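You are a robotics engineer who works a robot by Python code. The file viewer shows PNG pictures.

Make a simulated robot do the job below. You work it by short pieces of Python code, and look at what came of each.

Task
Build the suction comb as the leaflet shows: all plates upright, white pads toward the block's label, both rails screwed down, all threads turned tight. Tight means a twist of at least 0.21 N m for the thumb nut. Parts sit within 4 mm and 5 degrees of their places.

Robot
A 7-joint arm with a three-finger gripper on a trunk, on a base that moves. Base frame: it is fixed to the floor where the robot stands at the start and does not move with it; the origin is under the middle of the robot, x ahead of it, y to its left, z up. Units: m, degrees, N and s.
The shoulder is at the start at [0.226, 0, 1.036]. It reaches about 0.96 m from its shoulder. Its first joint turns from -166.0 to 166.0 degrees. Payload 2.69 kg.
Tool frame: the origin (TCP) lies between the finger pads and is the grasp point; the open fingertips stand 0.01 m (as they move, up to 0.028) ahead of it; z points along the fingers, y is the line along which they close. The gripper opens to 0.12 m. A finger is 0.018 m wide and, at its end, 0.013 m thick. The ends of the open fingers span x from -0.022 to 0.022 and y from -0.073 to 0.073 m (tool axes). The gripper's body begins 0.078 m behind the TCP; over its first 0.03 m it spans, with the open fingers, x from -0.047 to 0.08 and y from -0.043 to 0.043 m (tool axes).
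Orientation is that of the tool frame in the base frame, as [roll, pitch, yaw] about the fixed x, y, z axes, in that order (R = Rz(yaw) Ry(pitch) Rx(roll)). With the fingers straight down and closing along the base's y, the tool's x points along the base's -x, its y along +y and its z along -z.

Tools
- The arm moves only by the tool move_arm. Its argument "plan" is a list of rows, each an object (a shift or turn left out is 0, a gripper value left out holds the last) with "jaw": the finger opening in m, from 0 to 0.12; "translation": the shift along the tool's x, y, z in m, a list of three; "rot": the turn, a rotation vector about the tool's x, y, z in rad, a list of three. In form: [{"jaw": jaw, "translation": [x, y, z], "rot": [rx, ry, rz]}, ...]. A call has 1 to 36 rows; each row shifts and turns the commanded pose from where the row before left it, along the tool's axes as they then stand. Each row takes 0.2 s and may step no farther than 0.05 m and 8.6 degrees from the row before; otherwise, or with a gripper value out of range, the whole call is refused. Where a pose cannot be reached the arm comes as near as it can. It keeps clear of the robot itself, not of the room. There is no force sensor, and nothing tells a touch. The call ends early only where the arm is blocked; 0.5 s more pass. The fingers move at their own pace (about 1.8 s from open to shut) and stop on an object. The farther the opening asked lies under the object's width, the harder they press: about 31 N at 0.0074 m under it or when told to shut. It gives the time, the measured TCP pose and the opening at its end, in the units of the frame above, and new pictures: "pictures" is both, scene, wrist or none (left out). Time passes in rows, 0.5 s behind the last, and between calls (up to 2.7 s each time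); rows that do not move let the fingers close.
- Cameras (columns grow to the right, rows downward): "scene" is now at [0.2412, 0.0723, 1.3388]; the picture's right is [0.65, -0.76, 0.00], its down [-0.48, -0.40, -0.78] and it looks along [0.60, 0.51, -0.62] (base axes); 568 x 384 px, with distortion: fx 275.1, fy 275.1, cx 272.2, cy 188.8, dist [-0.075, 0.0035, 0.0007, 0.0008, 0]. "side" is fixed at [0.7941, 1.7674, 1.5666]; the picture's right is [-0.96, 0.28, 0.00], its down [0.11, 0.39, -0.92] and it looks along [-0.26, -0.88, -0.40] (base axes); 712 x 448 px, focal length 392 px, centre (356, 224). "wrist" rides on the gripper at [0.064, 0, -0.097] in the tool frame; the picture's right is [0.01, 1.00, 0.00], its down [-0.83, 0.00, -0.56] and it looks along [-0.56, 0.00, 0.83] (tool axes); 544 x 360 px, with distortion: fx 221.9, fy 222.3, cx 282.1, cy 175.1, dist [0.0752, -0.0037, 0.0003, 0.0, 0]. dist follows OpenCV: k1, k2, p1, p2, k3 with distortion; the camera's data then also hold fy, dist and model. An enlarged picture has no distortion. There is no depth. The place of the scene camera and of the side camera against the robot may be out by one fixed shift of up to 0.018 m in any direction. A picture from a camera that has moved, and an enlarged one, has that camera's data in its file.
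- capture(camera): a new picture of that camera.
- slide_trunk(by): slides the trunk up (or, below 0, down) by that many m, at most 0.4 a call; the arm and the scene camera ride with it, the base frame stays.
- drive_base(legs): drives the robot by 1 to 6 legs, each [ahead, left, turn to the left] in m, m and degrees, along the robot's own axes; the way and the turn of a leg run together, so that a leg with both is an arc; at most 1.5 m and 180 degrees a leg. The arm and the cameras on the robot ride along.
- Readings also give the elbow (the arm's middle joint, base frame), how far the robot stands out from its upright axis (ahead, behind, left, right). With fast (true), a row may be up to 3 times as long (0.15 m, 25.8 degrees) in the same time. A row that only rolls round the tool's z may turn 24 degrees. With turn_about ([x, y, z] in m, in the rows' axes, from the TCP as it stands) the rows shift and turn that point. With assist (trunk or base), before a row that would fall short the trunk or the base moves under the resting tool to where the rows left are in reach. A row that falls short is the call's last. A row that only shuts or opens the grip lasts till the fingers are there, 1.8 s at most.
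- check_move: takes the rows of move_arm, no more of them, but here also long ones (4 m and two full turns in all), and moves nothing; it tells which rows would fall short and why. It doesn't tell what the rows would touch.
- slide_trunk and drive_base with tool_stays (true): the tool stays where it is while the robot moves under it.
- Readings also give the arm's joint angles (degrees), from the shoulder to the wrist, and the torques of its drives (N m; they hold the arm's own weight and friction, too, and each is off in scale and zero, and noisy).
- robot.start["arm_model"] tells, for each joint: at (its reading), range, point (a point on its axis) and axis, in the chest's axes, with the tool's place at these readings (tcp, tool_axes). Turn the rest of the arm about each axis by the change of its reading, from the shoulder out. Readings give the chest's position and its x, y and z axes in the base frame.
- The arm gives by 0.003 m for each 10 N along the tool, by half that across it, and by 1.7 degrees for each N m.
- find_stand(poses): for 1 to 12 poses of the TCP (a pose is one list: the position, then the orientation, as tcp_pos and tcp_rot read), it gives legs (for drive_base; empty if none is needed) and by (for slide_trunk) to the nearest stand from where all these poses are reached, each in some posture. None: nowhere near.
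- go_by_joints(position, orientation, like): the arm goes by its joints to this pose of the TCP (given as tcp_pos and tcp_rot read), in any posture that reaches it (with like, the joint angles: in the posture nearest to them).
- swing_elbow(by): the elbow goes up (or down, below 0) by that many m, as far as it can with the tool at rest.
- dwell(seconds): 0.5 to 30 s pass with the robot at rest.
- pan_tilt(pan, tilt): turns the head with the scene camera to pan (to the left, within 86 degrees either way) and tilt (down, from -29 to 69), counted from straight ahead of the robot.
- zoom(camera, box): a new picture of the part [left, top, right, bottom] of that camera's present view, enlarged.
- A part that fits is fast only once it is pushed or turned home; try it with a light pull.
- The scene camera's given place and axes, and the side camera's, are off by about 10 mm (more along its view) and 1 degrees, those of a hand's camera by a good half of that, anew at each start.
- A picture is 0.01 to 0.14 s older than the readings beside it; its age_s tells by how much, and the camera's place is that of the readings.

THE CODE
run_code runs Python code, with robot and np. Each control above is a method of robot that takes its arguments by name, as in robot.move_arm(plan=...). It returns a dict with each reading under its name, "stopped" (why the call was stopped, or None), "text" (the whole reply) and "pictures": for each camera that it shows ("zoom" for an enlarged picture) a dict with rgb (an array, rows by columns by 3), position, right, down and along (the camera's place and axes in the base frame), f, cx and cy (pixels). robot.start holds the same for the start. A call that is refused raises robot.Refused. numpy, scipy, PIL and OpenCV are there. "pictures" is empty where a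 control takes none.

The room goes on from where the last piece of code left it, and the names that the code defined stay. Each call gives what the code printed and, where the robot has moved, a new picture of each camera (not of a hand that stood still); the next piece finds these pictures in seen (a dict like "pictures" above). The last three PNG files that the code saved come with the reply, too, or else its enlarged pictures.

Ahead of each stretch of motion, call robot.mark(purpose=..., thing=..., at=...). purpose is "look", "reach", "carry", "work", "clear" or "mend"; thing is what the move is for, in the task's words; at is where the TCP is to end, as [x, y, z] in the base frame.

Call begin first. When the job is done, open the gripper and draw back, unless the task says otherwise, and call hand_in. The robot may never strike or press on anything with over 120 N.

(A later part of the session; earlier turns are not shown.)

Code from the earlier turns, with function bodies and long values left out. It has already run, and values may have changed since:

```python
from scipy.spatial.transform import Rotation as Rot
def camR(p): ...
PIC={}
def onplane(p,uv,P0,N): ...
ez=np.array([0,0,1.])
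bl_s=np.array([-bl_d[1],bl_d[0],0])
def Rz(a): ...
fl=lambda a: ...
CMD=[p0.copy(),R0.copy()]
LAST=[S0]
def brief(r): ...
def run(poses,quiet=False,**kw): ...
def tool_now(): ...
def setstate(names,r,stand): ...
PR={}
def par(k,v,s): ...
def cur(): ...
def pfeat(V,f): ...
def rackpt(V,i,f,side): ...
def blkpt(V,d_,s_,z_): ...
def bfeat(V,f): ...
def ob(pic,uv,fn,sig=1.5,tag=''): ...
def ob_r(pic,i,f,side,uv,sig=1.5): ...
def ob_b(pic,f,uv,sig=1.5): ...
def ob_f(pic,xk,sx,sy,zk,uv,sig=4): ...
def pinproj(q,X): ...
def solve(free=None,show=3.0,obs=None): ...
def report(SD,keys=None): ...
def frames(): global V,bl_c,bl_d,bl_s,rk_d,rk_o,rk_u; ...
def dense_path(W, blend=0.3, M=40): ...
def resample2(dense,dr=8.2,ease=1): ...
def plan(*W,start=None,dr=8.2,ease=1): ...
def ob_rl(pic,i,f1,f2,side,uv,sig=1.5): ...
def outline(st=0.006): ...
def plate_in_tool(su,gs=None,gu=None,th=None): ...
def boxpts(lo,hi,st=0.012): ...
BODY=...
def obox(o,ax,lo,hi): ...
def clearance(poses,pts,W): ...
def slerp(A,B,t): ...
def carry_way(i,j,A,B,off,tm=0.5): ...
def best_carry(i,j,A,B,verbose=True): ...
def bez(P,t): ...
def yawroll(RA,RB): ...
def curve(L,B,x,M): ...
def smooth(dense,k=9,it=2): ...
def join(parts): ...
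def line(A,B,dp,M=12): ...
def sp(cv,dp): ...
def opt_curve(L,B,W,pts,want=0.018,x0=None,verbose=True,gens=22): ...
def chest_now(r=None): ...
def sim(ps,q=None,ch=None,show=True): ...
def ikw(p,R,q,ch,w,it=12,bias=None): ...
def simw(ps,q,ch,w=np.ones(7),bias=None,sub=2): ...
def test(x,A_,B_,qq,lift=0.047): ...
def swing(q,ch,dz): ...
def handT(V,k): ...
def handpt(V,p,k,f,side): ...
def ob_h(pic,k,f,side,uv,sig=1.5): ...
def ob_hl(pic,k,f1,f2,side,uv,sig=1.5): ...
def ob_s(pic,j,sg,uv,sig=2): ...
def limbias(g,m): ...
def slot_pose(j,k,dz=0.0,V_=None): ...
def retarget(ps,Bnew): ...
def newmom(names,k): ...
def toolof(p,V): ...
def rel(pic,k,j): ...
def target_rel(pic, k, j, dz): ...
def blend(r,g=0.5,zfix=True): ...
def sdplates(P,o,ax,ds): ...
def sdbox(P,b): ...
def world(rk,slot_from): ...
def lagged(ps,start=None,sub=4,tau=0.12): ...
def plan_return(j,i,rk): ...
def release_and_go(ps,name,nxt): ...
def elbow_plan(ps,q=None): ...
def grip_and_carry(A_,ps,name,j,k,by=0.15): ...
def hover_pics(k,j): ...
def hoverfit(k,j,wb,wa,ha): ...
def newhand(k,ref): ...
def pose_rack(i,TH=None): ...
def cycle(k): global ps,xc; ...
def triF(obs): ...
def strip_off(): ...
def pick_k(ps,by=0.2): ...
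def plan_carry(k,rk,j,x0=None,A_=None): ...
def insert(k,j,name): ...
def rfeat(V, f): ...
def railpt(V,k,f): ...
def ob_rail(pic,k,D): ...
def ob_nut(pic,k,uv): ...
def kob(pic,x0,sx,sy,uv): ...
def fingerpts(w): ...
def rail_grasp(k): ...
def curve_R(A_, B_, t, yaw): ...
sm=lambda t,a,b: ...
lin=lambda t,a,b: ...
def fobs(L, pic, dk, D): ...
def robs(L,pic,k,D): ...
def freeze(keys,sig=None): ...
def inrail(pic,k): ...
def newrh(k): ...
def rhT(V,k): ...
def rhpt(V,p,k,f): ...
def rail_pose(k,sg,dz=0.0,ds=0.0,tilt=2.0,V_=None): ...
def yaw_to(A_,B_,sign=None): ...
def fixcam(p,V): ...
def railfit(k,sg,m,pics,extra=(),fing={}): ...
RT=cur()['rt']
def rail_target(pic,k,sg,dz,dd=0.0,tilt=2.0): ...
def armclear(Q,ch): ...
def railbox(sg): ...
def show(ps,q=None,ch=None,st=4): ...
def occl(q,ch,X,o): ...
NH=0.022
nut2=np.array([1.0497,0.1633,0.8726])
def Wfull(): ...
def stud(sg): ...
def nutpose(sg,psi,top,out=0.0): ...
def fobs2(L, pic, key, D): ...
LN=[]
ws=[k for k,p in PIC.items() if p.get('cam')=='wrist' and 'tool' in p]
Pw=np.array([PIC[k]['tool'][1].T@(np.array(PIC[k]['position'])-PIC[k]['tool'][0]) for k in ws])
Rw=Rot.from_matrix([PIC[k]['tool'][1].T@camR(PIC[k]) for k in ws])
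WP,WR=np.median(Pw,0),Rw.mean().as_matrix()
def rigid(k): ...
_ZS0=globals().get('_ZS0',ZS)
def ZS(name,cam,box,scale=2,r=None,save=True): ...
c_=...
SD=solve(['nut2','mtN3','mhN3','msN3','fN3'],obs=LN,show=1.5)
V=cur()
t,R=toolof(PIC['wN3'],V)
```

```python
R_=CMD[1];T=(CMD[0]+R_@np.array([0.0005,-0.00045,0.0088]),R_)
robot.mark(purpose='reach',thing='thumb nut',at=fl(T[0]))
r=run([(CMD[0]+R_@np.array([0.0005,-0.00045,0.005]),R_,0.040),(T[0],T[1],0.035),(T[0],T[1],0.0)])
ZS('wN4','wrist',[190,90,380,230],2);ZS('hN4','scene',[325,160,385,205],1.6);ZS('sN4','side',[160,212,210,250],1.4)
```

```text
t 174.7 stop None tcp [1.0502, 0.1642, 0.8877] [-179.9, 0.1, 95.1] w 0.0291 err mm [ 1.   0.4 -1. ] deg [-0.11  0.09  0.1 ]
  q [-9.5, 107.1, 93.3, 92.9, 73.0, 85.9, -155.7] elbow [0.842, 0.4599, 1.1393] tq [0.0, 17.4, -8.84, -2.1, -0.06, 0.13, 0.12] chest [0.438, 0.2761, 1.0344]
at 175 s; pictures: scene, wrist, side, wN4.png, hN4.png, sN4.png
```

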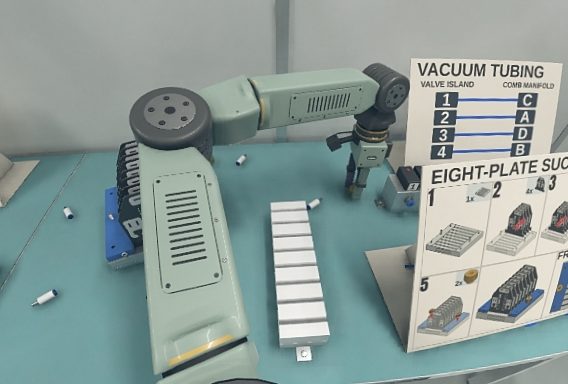

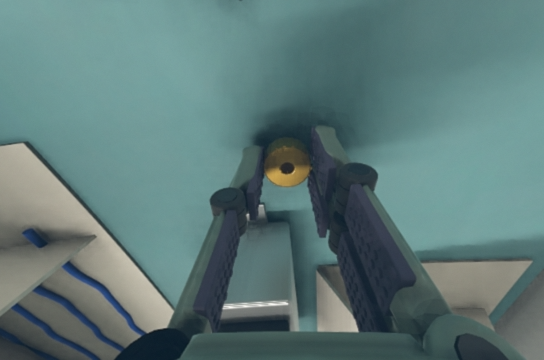

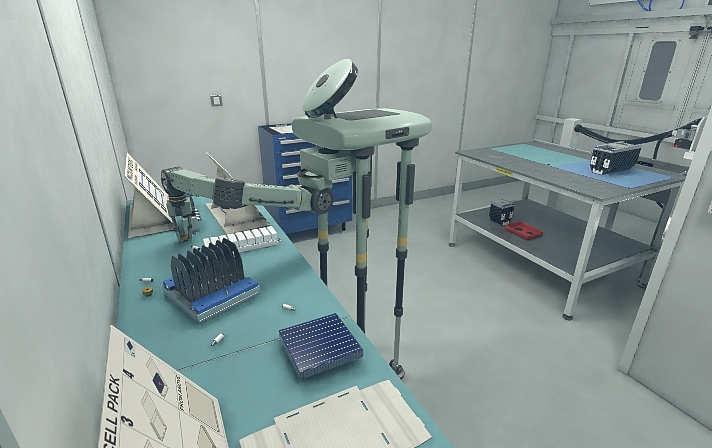

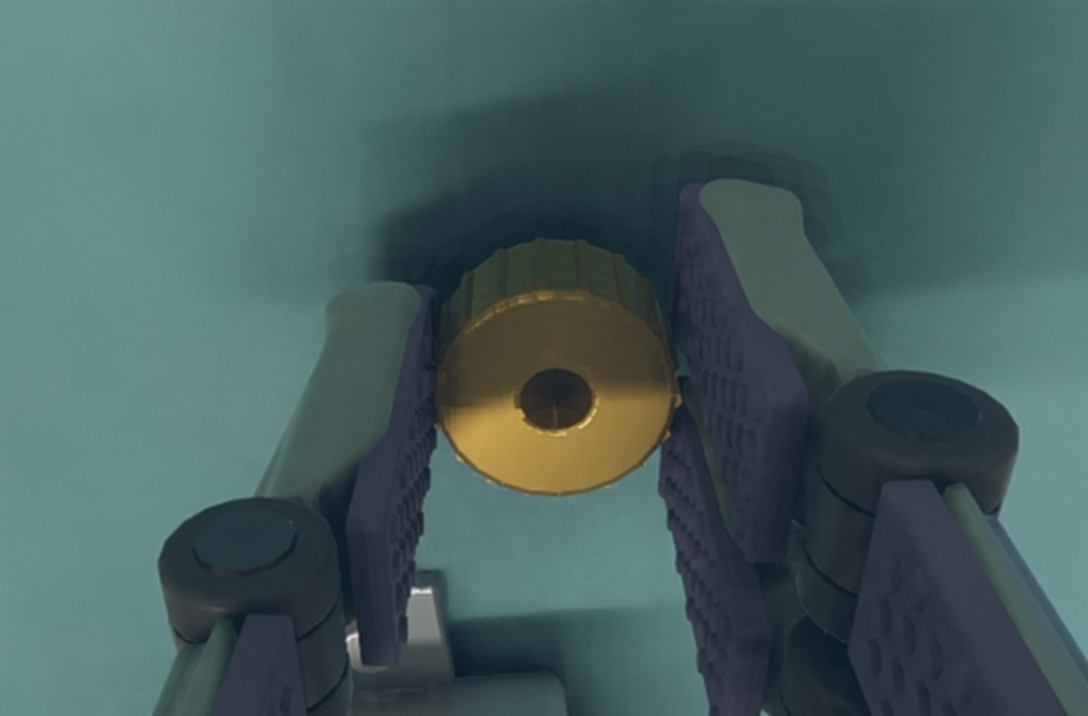

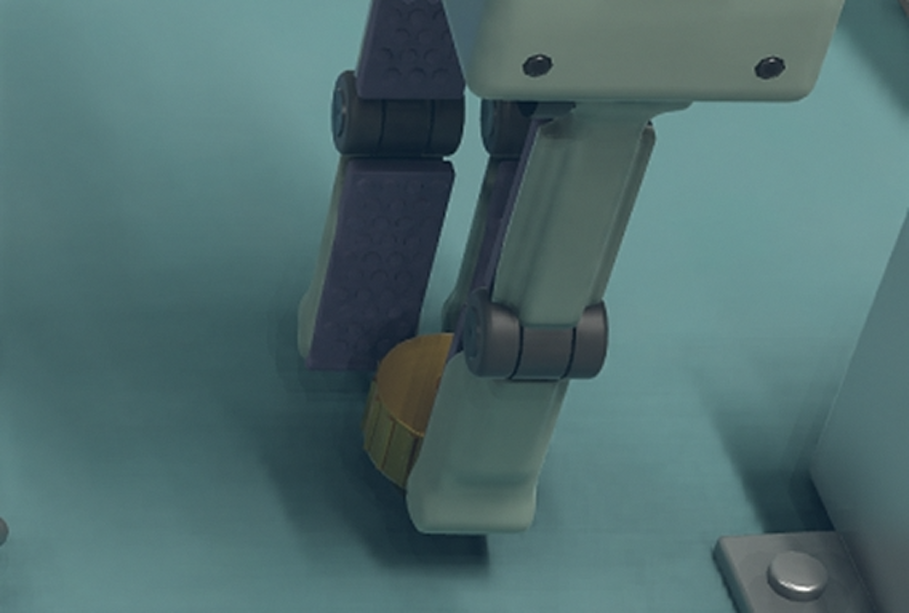

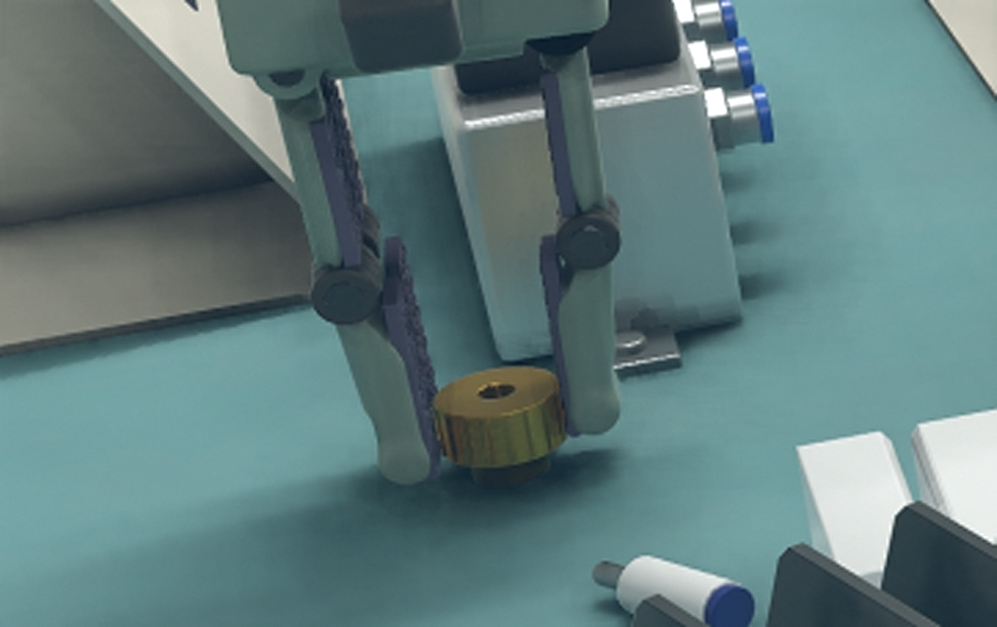

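```python
def intool(pic,uv,z):
    V=cur();c_=fixcam(PIC[pic],V);t,R=toolof(PIC[pic],V);return R.T@(onplane(c_,uv,t+R[:,2]*z,R[:,2])-t)
for z_ in(.017,.018,.019):print([np.round(intool('wN4',u_,z_)*1000,1)[:2].tolist() for u_ in[(556,400),(437,395),(677,392),(556,291),(556,494)]])
NUTP=np.array([[.0145*np.cos(a_),.0145*np.sin(a_),z_] for a_ in np.linspace(0,6.28,12) for z_ in(.018,.032)]+[[.009*np.cos(a_),.009*np.sin(a_),.04] for a_ in np.linspace(0,6.28,12)])
A=(CMD[0].copy(),CMD[1].copy());Hn=nutpose(-1,108,0.0271+0.005+NH)
yw=yaw_to(A,Hn);fR=curve_R(A,Hn,0,yw)
P1=A[0]+ez*0.012
ctrl=[P1,P1+ez*0.10,Hn[0]-bl_s*0.075+ez*0.05,Hn[0]]
seg=[(bez(ctrl,t),fR(lin(t,.15,.8),lin(t,.2,.85)),0.016+0.03*np.sin(np.pi*t)) for t in np.linspace(0,1,90)]
ps=resample2(line(A,(P1,A[1]),0.014)+seg,8.0,1);print(len(ps),yw,Hn[0])
lg=lagged(ps);W=Wfull()
print(clearance(lg[8:],np.vstack([fingerpts(.029),BODY]),W));print(clearance(lg[8:],NUTP,W))
qe=show(ps,st=3)
rs=[nutpose(-1,108-24*i,0.049) for i in range(1,10)]
q2=show(rs,q=qe,st=2)
```

```text
[[-0.3, -0.3], [0.4, -14.5], [0.8, 14.1], [14.2, -0.5], [-14.3, -0.1]]
[[-0.9, -0.3], [-0.2, -14.6], [0.2, 14.2], [13.7, -0.5], [-15.1, -0.1]]
[[-1.5, -0.3], [-0.8, -14.7], [-0.4, 14.4], [13.2, -0.5], [-15.8, -0.1]]
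14 44.215430675978666 [0.9843 0.5174 0.954 ]
{'bplates': (0.0091, 55), 'stud-1': (0.0188, 55), 'table': (0.03, 0), 'railR': (0.0307, 55)}
{'stud-1': (0.0053, 55), 'table': (0.0179, 0), 'railR': (0.0186, 55), 'bplates': (0.0245, 55)}
arm (0.09, 'bplates', 0)
[1.049 0.164 0.896] [ -10.  106.   92.   93.   74.   88. -156.] [0.84 0.46 1.14] 0.0
[1.046 0.198 0.952] [ -14.  108.   85.   92.   71.   94. -154.] [0.83 0.48 1.15] 0.0
[1.031 0.316 0.984] [ -30.  111.   81.   96.   68.   96. -162.] [0.76 0.55 1.17] 0.0
[1.01  0.438 0.98 ] [ -45.  111.   81.   98.   68.   95. -166.] [0.69 0.61 1.17] 0.0
[0.988 0.511 0.958] [ -54.  110.   83.   99.   69.   93. -164.] [0.65 0.63 1.16] 0.0
[0.984 0.517 0.954] [ -55.  109.   83.   99.   70.   93. -163.] [0.64 0.63 1.16] 0.0
arm (0.087, 'bplates', 8)
[0.984 0.517 0.949] [ -55.  106.   82.   99.   72.   95. -140.] [0.65 0.64 1.14] 0.0
[0.984 0.517 0.949] [-54. 103.  79.  99.  75.  99. -93.] [0.65 0.64 1.12] 0.0
[0.984 0.517 0.949] [-54. 101.  78.  99.  77. 100. -46.] [0.65 0.64 1.11] 0.0
[0.984 0.517 0.949] [-54. 101.  77.  99.  77. 101.   2.] [0.65 0.64 1.11] 0.0
[0.984 0.517 0.949] [-54. 101.  77.  99.  77. 101.  50.] [0.65 0.64 1.11] 0.0
[0.984 0.517 0.949] [-54. 101.  77.  99.  77. 101.  50.] [0.65 0.64 1.11] 0.0
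at 175 s; pictures: none, as the robot has not moved
```

```python
robot.mark(purpose='carry',thing='thumb nut',at=fl(Hn[0]))
r=run(ps)
ZS('hN5','scene',[150,140,270,238],2);ZS('wN5','wrist',[160,60,410,270],2);ZS('sN5','side',[145,225,245,305],2)
V=cur()
for k_ in('hN5','wN5','sN5'):
    c_=fixcam(PIC[k_],V);print(k_,{f_:pinproj(c_,bfeat(V,f_)).round().tolist() for f_ in('sR','cFR','cBR')},pinproj(c_,stud(-1)+ez*RT).round())
```

```text
t 177.8 stop None tcp [0.9842, 0.5193, 0.9551] [-179.9, -0.1, 139.2] w 0.0291 err mm [-0.1  1.9  1.1] deg [-0.01  0.14 -0.02]
  q [-55.2, 112.5, 86.0, 98.8, 67.1, 90.4, -162.0] elbow [0.6424, 0.6288, 1.1754] tq [0.38, 16.14, -9.32, -2.82, -0.01, 0.04, 0.12] chest [0.438, 0.2763, 1.0346]
hN5 {'sR': [506.0, 359.0], 'cFR': [672.0, 660.0], 'cBR': [492.0, 206.0]} [515. 392.]
wN5 {'sR': [543.0, 297.0], 'cFR': [80.0, 170.0], 'cBR': [888.0, 405.0]} [542. 269.]
sN5 {'sR': [703.0, 476.0], 'cFR': [1009.0, 410.0], 'cBR': [343.0, 678.0]} [711. 516.]
at 178 s; pictures: scene, wrist, side, hN5.png, wN5.png, sN5.png
```

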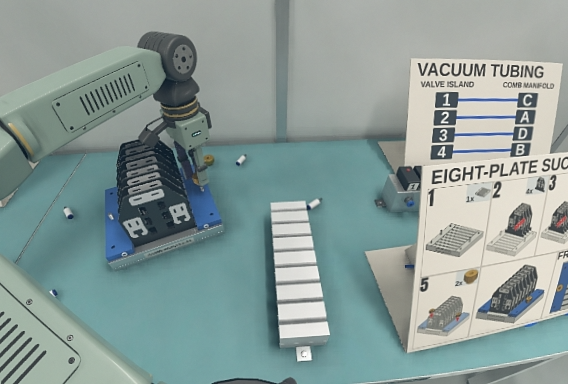

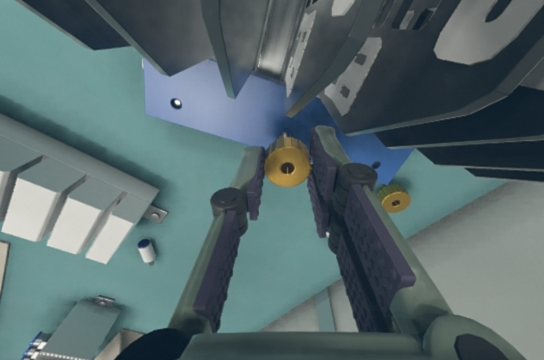

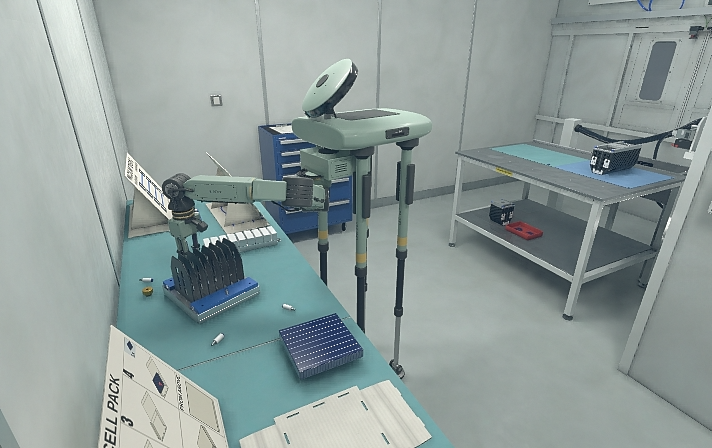

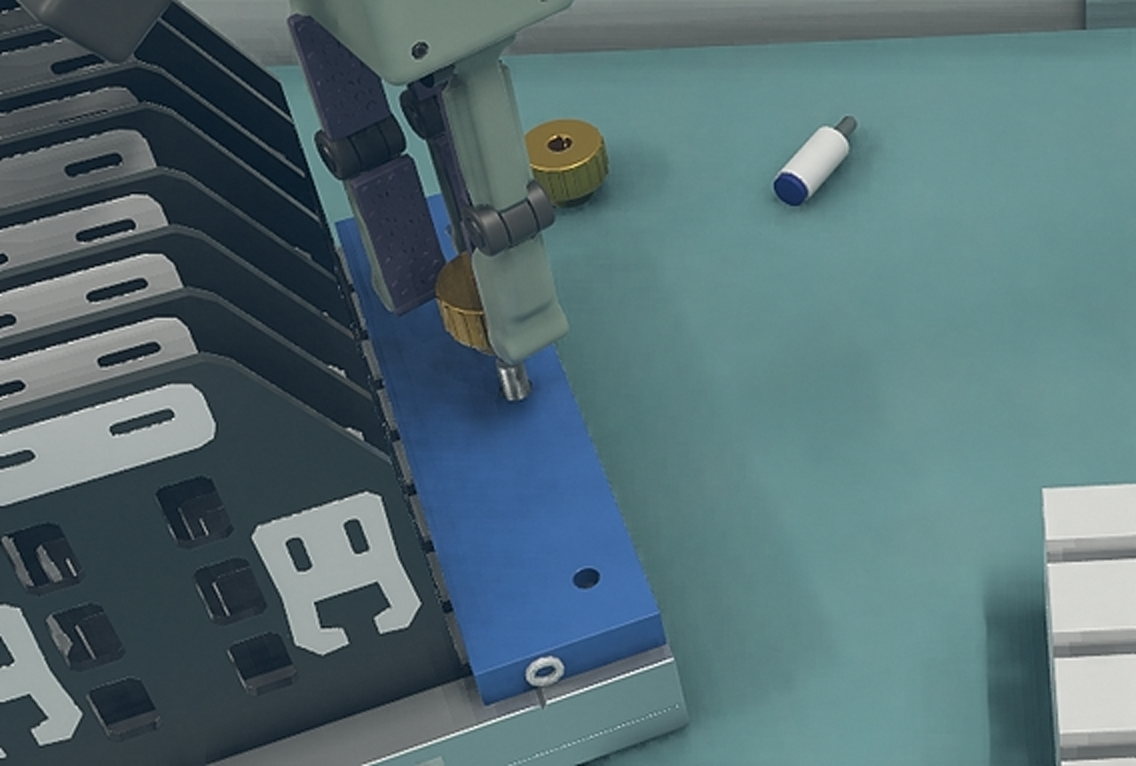

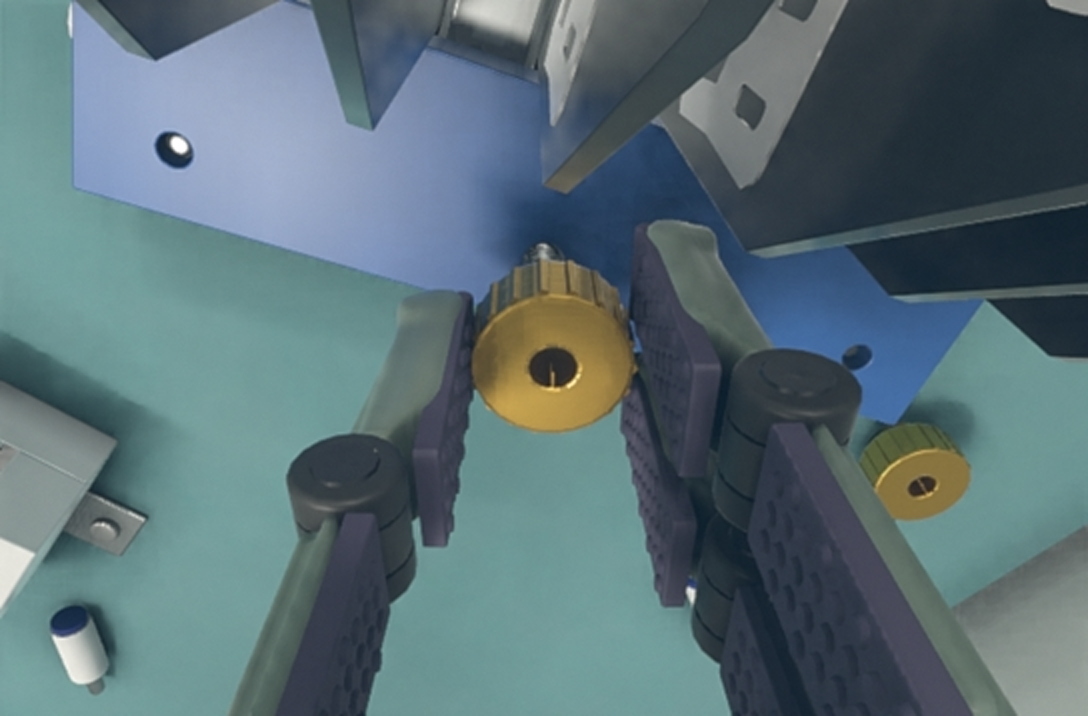

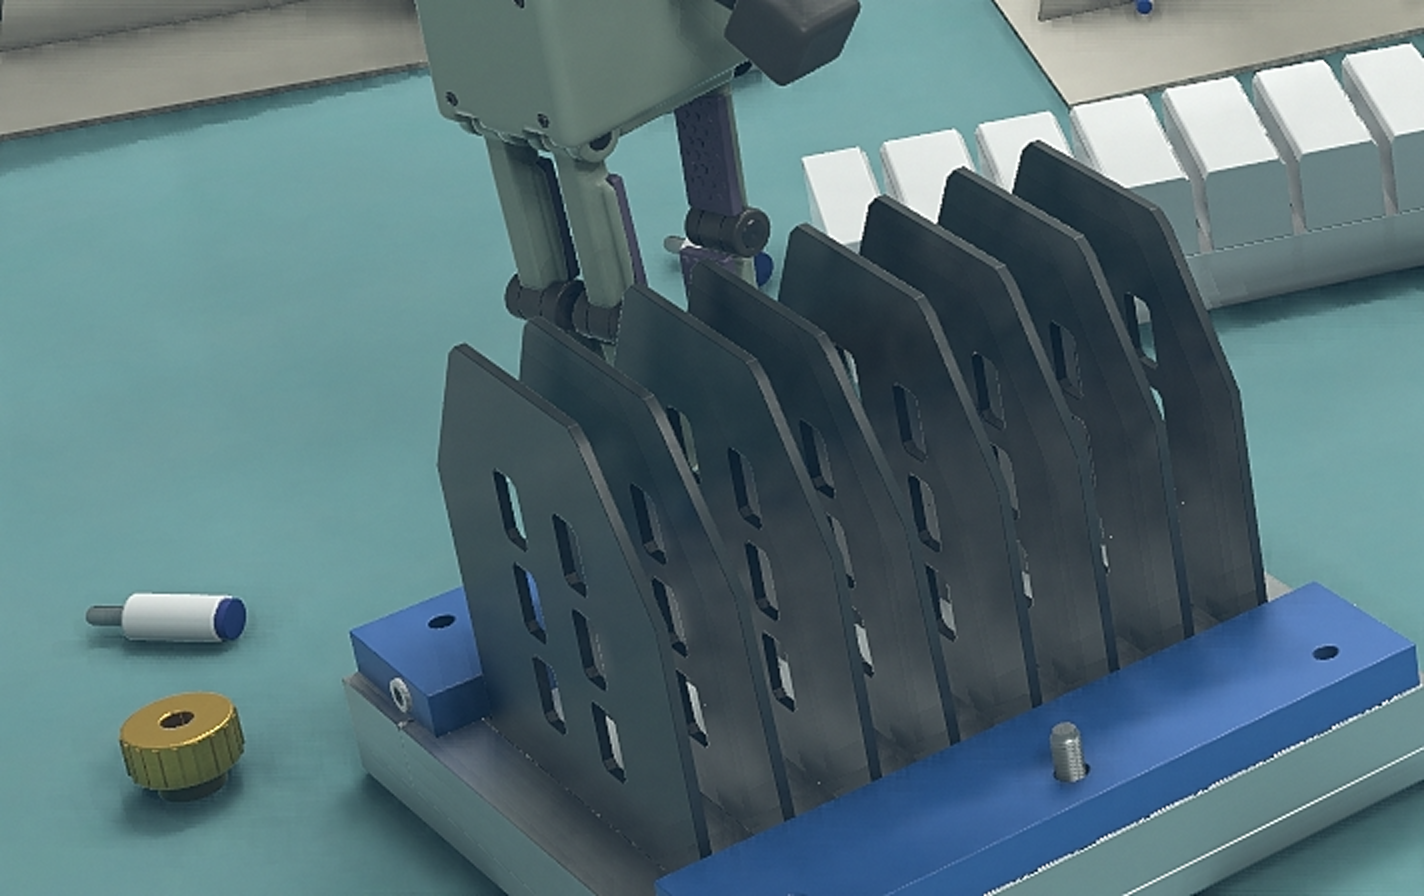

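```python
for sg,k in((-1,'railR'),(1,'railL')):
    w_=bl_s*sg;par(k,list(stud(sg)+ez*RT)+[np.arctan2(w_[1],w_[0])],np.array([.0004,.0004,.0003,.003]))
par('dz29',[0.0005],0.0005)
def handfit(sg,m,pics,fing={},extra=(),show=1.8):
    k='railR' if sg<0 else 'railL';names=list(set(pics)|set(fing));newmom(names,m);par('ms'+m,[0]*3,0.0007);PR['mt'+m][2][:3]=0.0012;PR['mt'+m][2][3:]=0.003;L=[]
    for pic,D in pics.items():
        robs(L,pic,k,{f:uv for f,uv in D.items() if isinstance(f,tuple) or f[0] in'hio'})
        for f,uv in D.items():
            if not isinstance(f,tuple) and f[0] not in'hio':L.append((pic,np.array(uv,float),lambda V,p,f=f:bfeat(V,f),2,f))
    for pic,D in fing.items():fobs(L,pic,'dz29',D)
    SD=solve(['mt'+m,'mh'+m,'ms'+m]+list(extra),obs=L,show=show);report(SD);V=cur();t,R=toolof(PIC[names[0]],V)
    S=bfeat(V,'sR' if sg<0 else 'sL');print('stud top in tool',(R.T@(S-t)*1000).round(2),'tilt',np.degrees(np.cross(R[:,2],-ez)).round(2));return t,R,S
t,R,S=handfit(-1,'N5',{'wN5':{'hR':(174,149),'hL':(857,356),'oR':(73,187),'oL':(898,424),('oL','iL'):(981,301),('oL','oR'):(400,287)},
 'hN5':{'hR':(586,578),'oR':(661,612),'iR':(477,675),'iRb':(484,706),'oRb':(665,643),'iL':(336,220),'cFR':(675,657),'bFR':(689,725)},
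 'sN5':{'hL':(441,621),'oL':(350,632),'iL':(428,693),'iLb':(436,736),'cBR':(342,681),'sL':(1066,730)}},
 fing={'hN5':[('k',0,1,-1,(474,228)),('k',0.013,1,1,(326,152)),('t','fx2',1,1,(399,316))],'sN5':[('k',0,1,-1,(752,233))]},extra=['railR'])
V=cur();c_=fixcam(PIC['wN5'],V);hC=railpt(V,'railR','hC');print('hC',pinproj(c_,hC),pinproj(c_,hC+R[:,0]*.0045),(hC-stud(-1))*1000,intool('wN5',(553,367),.0175)*1000)
ZS('wN6','wrist',[265,120,310,165],1.5)
```

```text
rms 1.03
  out wN5 railRoL [898. 424.] [-4.3 -0.4]
  out wN5 railRedge [400. 287.] [-5.2  0. ]
  out hN5 tfx21 [399. 316.] [-0.5 -5.7]
railR [  984.4   517.4   895.8 -1027.4] +- [0.3 0.3 0.3 1.6]
mtN5 [ 1.5 -1.1  0.6 -1.3  1.3 -1.4] +- [0.4 0.4 0.4 2.7 2.5 2.2]
mhN5 [0.2 1.  0.5] +- [0.7 0.5 0.8]
msN5 [ 0.1  0.1 -0.3] +- [0.2 0.6 0.4]
stud top in tool [ 0.87 -1.69 47.07] tilt [ 0.08 -0.22  0.  ]
hC [542.8267 261.7818] [542.9797 242.9522] [ 0.1654  0.0568 13.759 ] [-0.2319 -0.248  17.5   ]
at 178 s; pictures: wN6.png
```

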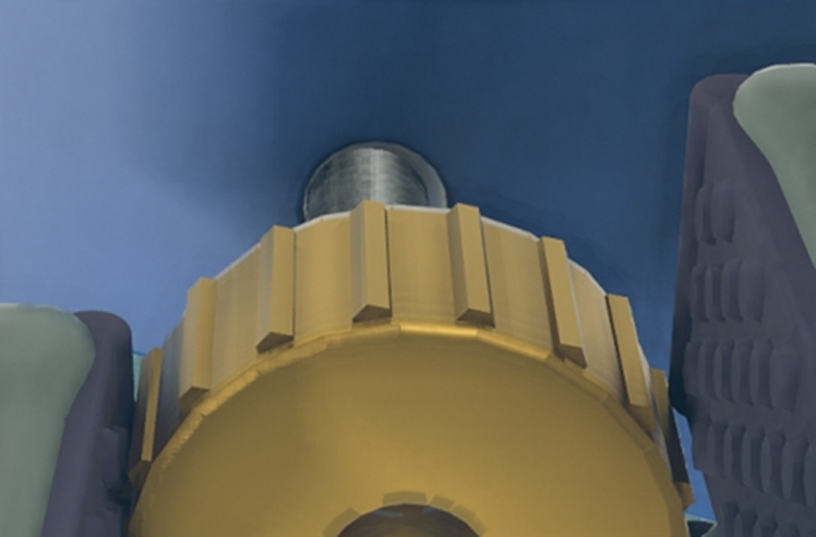

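```python
R_=CMD[1];Rv=nutpose(-1,108,0)[1];c=CMD[0]+R_@np.array([0.00115,-0.0016,0]);C0=c.copy()
robot.mark(purpose='carry',thing='thumb nut',at=fl(c-ez*0.011))
r=run([(c-ez*z_,R_) for z_ in(.002,.0055,.0085,.011)])
ZS('wN7','wrist',[160,60,410,270],2);ZS('hN7','scene',[175,150,235,205],1.6)
```

```text
t 179.1 stop None tcp [0.9831, 0.5161, 0.9428] [-179.9, -0.1, 139.2] w 0.0291 err mm [ 0.8 -0.8 -0.2] deg [-0.01  0.14 -0.02]
  q [-55.3, 111.8, 86.9, 99.9, 67.9, 89.3, -162.6] elbow [0.6419, 0.6311, 1.1688] tq [-0.18, 15.61, -8.85, -2.69, 0.07, 0.04, 0.07] chest [0.4381, 0.2761, 1.0346]
at 179 s; pictures: scene, wrist, side, wN7.png, hN7.png
```

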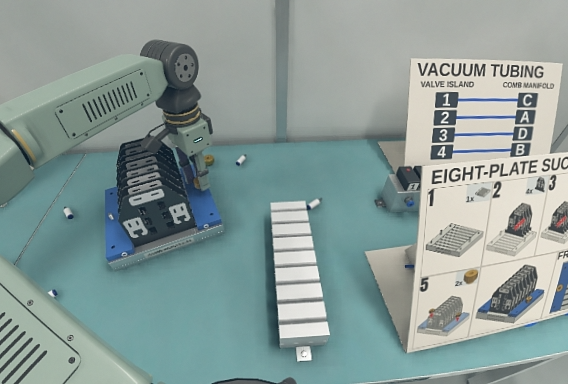

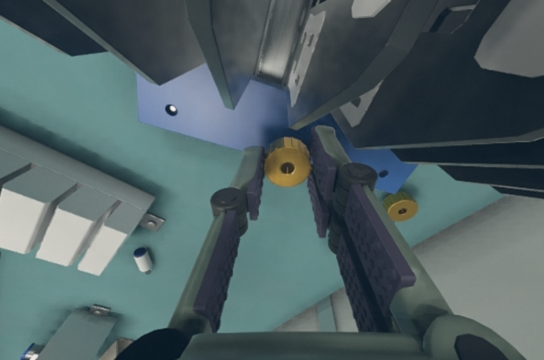

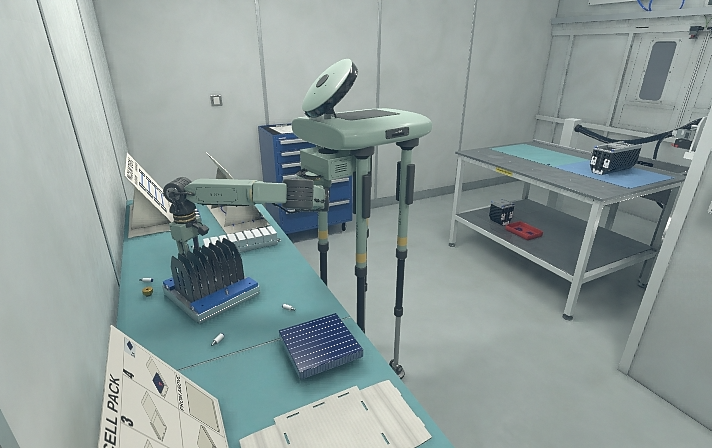

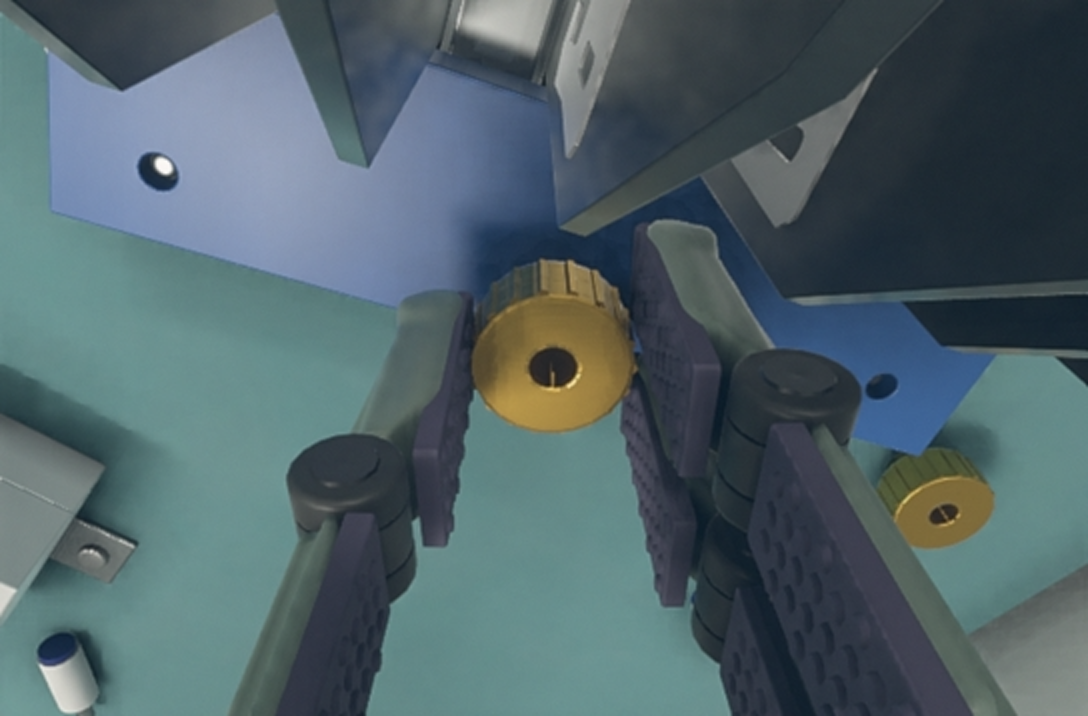

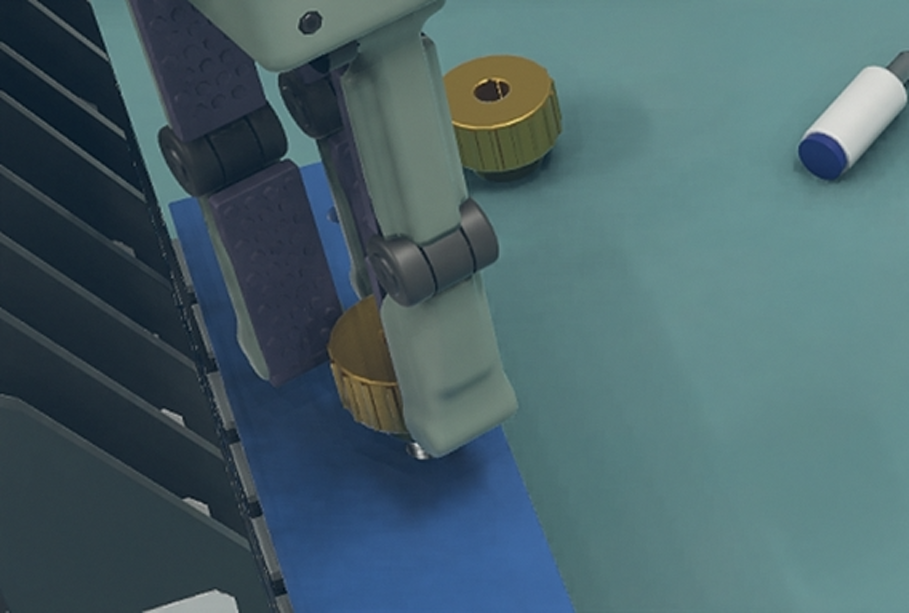

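```python
freeze(['railR'])
t,R,S=handfit(-1,'N7',{'wN7':{'hR':(158,171),'hL':(881,386),'oR':(51,211),'oL':(921,454),('oL','iL'):(995,357),('oL','oR'):(395,308)},'hN7':{'iL':(169,203)}},fing={'hN7':[('k',0,1,-1,(384,273)),('k',0.013,1,1,(175,160)),('t','fx2',1,1,(277,386))]})
c_=fixcam(PIC['wN7'],cur());print(triF([('wN7',(944,514)),('wN5',(922,486)),('hN5',(559,144)),('sN5',(177,719)),('hN7',(490,90))]))
```

```text
rms 0.73
  out hN7 tfx21 [277. 386.] [-1.6 -5.6]
mtN7 [ 1.1  1.1  0.5 -1.1 -0.  -1.2] +- [0.2 0.2 0.2 2.6 2.4 1.8]
mhN7 [0.  0.6 0.4] +- [0.7 0.5 0.7]
msN7 [0. 0. 0.] +- [0.7 0.7 0.7]
stud top in tool [ 0.46 -0.06 34.66] tilt [ 0.07 -0.14  0.  ]
(array([1.1275, 0.5514, 0.8722]), [0.0003, 0.0003, 0.0004, 0.0002, 0.0002])
at 179 s; pictures: none, as the robot has not moved
```

```python
PR['nut1'][0][:]=[1.1275,0.5514,0.8724]
c=CMD[0]+CMD[1]@np.array([0.0003,0,0])
robot.mark(purpose='carry',thing='thumb nut',at=fl(c-ez*0.005))
r=run([(c-ez*z_,CMD[1]) for z_ in(.0025,.005)])
ZS('wN8','wrist',[160,60,410,270],2);ZS('hN8','scene',[175,150,235,205],1.6)
```

```text
t 179.7 stop None tcp [0.9836, 0.518, 0.94] [-179.9, -0.1, 139.2] w 0.0291 err mm [1.5 0.9 2. ] deg [-0.01  0.14 -0.02]
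  q [-55.4, 111.5, 87.2, 100.2, 68.2, 89.0, -162.6] elbow [0.6399, 0.6344, 1.1722] tq [0.54, 14.37, -7.13, -2.39, 0.12, -0.02, 0.09] chest [0.4378, 0.276, 1.0347]
at 180 s; pictures: scene, wrist, side, wN8.png, hN8.png
```

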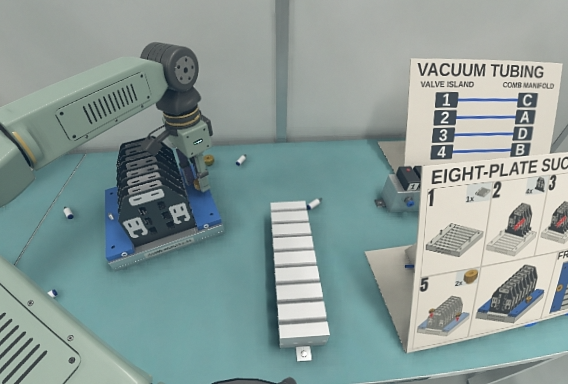

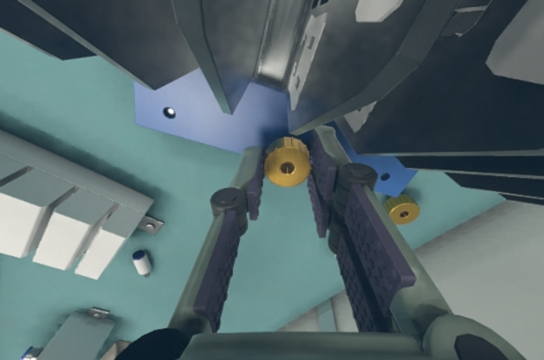

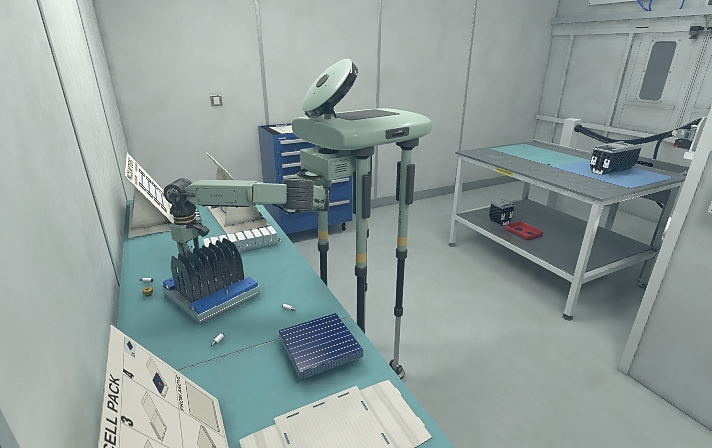

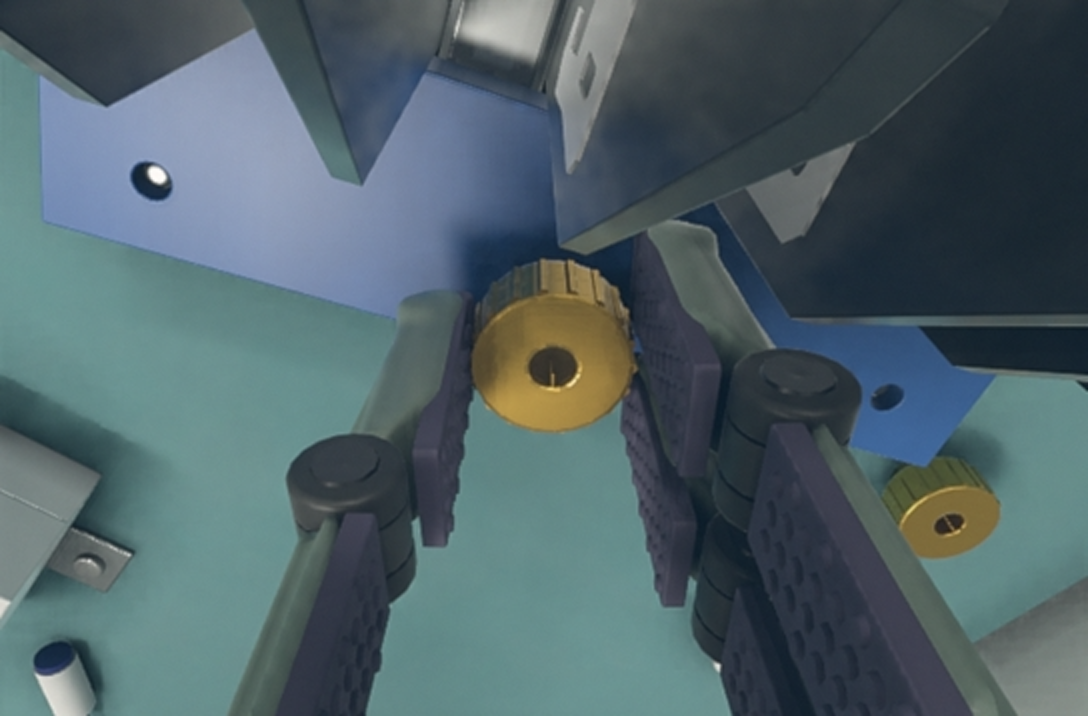

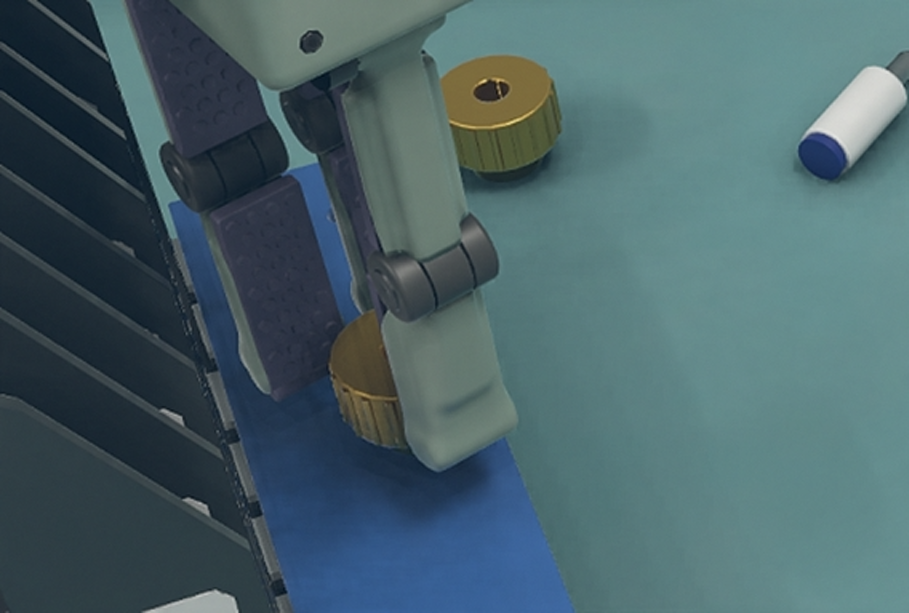

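```python
t,R,S=handfit(-1,'N8',{'wN8':{'hR':(152,180),'hL':(887,397),'oR':(43,221),'oL':(927,466),('oL','iL'):(994,375),('oL','oR'):(395,318)},'hN8':{'iL':(169,203)}},fing={'hN8':[('k',0,1,-1,(384,288)),('k',0.013,1,1,(177,175))]})
print('cmd',CMD[0],'true',t,(t-CMD[0])*1000)
```

```text
rms 0.58
mtN8 [ 0.2 -0.3 -0.  -1.   1.  -1.8] +- [0.2 0.2 0.2 2.6 2.4 1.9]
mhN8 [-0.2  0.8  0.3] +- [0.7 0.5 0.7]
msN8 [0. 0. 0.] +- [0.7 0.7 0.7]
stud top in tool [-0.2  -0.14 31.36] tilt [ 0.07 -0.2   0.  ]
cmd [0.9821 0.5171 0.938 ] true [0.9843 0.5176 0.9405] [2.1831 0.5419 2.4104]
at 180 s; pictures: none, as the robot has not moved
```

```python
def rollrows(deg,step=23.9):
    N=int(np.ceil(abs(deg)/step-1e-9));return [{'rot':[0.0,0.0,float(np.radians(deg/N))]} for _ in range(N)]
def dorows(rows,quiet=False,**kw):
    r=robot.move_arm(plan=rows,**kw);LAST[0]=r
    for w in rows:
        CMD[0]=CMD[0]+CMD[1]@np.array(w.get('translation',[0,0,0]),float);CMD[1]=CMD[1]@Rot.from_rotvec(w.get('rot',[0,0,0])).as_matrix()
    if r['stopped']:print('!!',r['text'])
    if not quiet:brief(r)
    return r
robot.mark(purpose='work',thing='thumb nut',at=fl(CMD[0]))
r=dorows(rollrows(215))
ZS('wS1','wrist',[160,60,410,270],2);ZS('hS1','scene',[175,150,235,205],1.6)
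```

```text
t 181.9 stop None tcp [0.9828, 0.5167, 0.9386] [-179.9, -0.3, -75.6] w 0.0291 err mm [ 0.7 -0.4  0.6] deg [-0.27 -0.17  0.18]
  q [-53.9, 100.1, 78.0, 100.4, 77.6, 99.5, 48.7] elbow [0.6524, 0.6453, 1.106] tq [-1.61, 15.05, -6.87, -1.11, 0.22, 0.97, 0.14] chest [0.438, 0.2759, 1.0344]
at 182 s; pictures: scene, wrist, side, wS1.png, hS1.png
```

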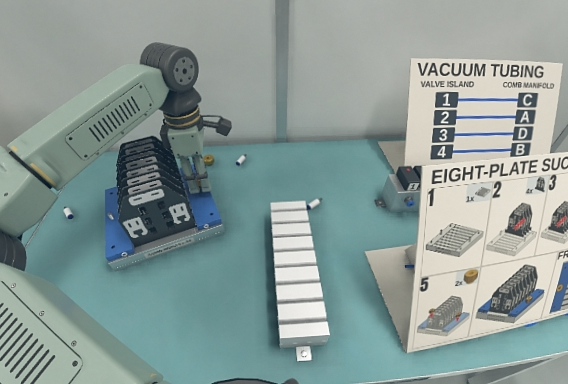

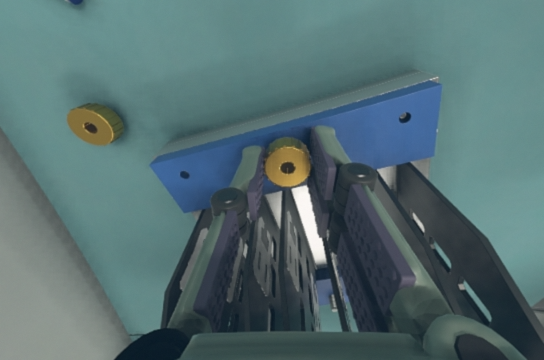

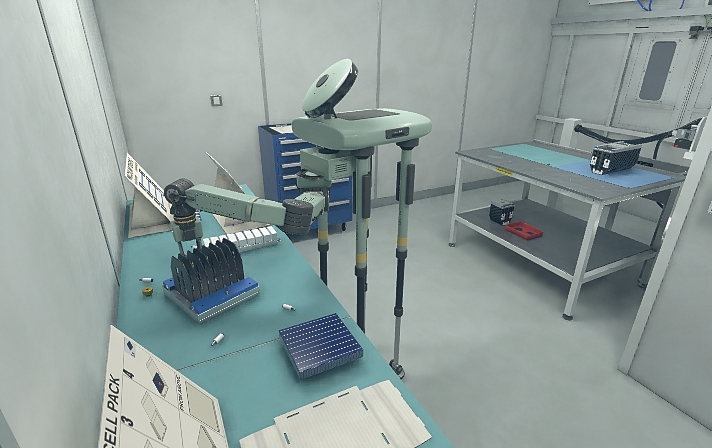

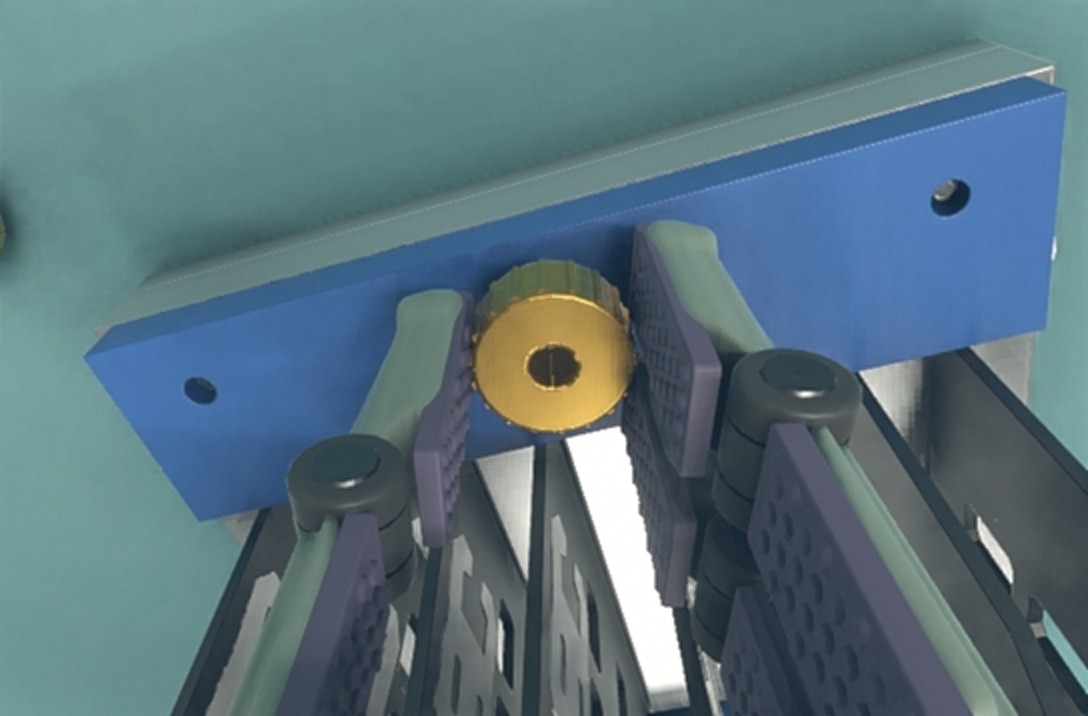

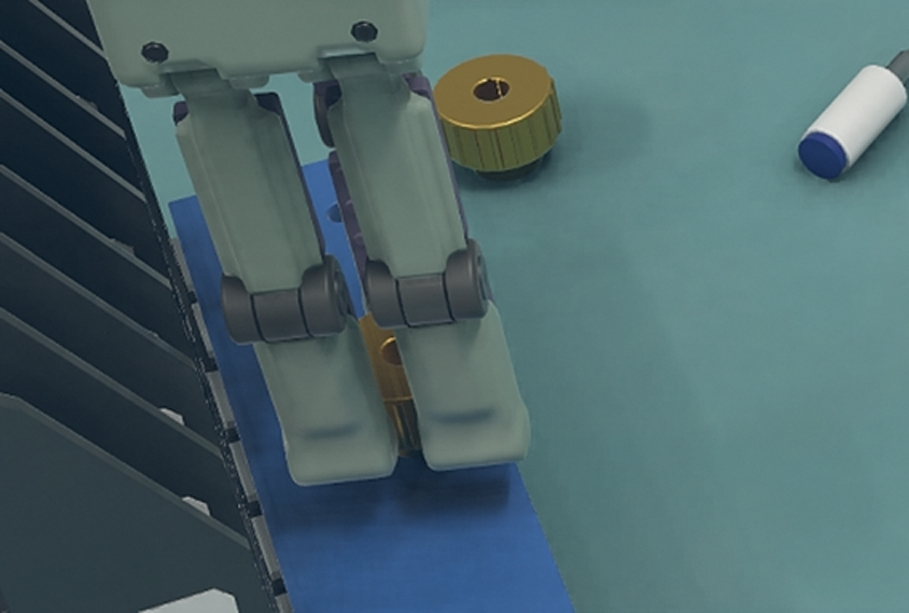

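```python
t,R,S=handfit(-1,'S1',{'wS1':{'hL':(200,390),'hR':(950,197),'oL':(85,357),'iL':(199,520),'oR':(1066,93),'iR':(1046,328),'oRb':(1028,76)}})
print('cmd',CMD[0],'true',t,(t-CMD[0])*1000,intool('wS1',(553,366),.0175)*1000)
ZS('sS1','side',[145,225,245,305],1)
```

```text
rms 0.7
mtS1 [ 0.1  0.1  0.4  1.  -2.2 11.8] +- [0.3 0.2 0.2 2.8 2.9 1.9]
mhS1 [0. 0. 0.] +- [1. 1. 1.]
msS1 [0. 0. 0.] +- [0.7 0.7 0.7]
stud top in tool [-0.57 -0.8  30.35] tilt [ 0.21  0.3  -0.  ]
cmd [0.9821 0.5171 0.938 ] true [0.9835 0.5167 0.9394] [ 1.3521 -0.381   1.4007] [-0.0277 -0.2523 17.5   ]
at 182 s; pictures: sS1.png
```

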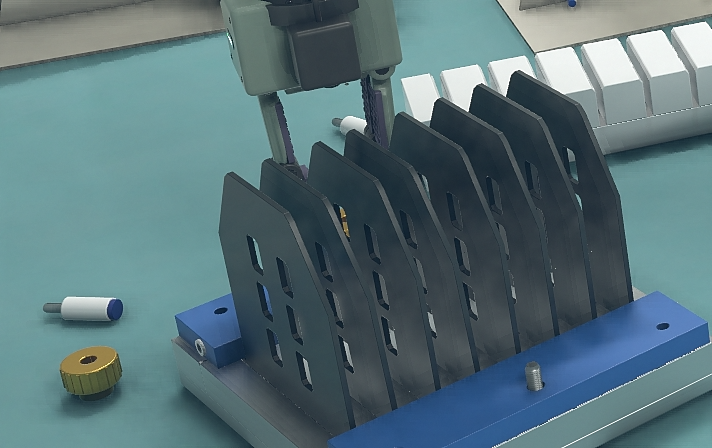

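```python
def stroke_rows(sg,back,fwd,dz,dxy=np.zeros(3),lift=0.012,out=0.0035,wo=0.037):
    R0=CMD[1];R1=R0@Rot.from_rotvec([0,0,-np.radians(back)]).as_matrix();o=bl_s*sg*out
    rows=[{'jaw':wo},{'translation':fl(R0.T@(ez*lift+o))}]+rollrows(-back)
    rows+=[{'translation':fl(R1.T@(-ez*(lift*0.45)-o+dxy))},{'translation':fl(R1.T@(-ez*(lift*0.55+dz)))},{'jaw':0.0}]+rollrows(fwd)
    return rows
rows=stroke_rows(-1,215,215,0.0002,dxy=np.array([0.0004,0.0,0]));print(len(rows))
robot.mark(purpose='work',thing='thumb nut',at=fl(CMD[0]))
r=dorows(rows)
ZS('wS2','wrist',[160,60,410,270],2);ZS('hS2','scene',[175,150,235,205],1.6)
```

```text
23
t 188.0 stop None tcp [0.9837, 0.5151, 0.9371] [-179.8, -0.6, -76.2] w 0.0291 err mm [ 1.2 -2.  -0.7] deg [-0.53 -0.34 -0.41]
  q [-54.0, 99.4, 77.9, 100.6, 78.0, 99.4, 49.1] elbow [0.6546, 0.651, 1.1008] tq [-3.48, 17.81, -8.86, -2.38, 0.97, 1.6, 0.14] chest [0.4384, 0.2763, 1.037]
at 188 s; pictures: scene, wrist, side, wS2.png, hS2.png
```

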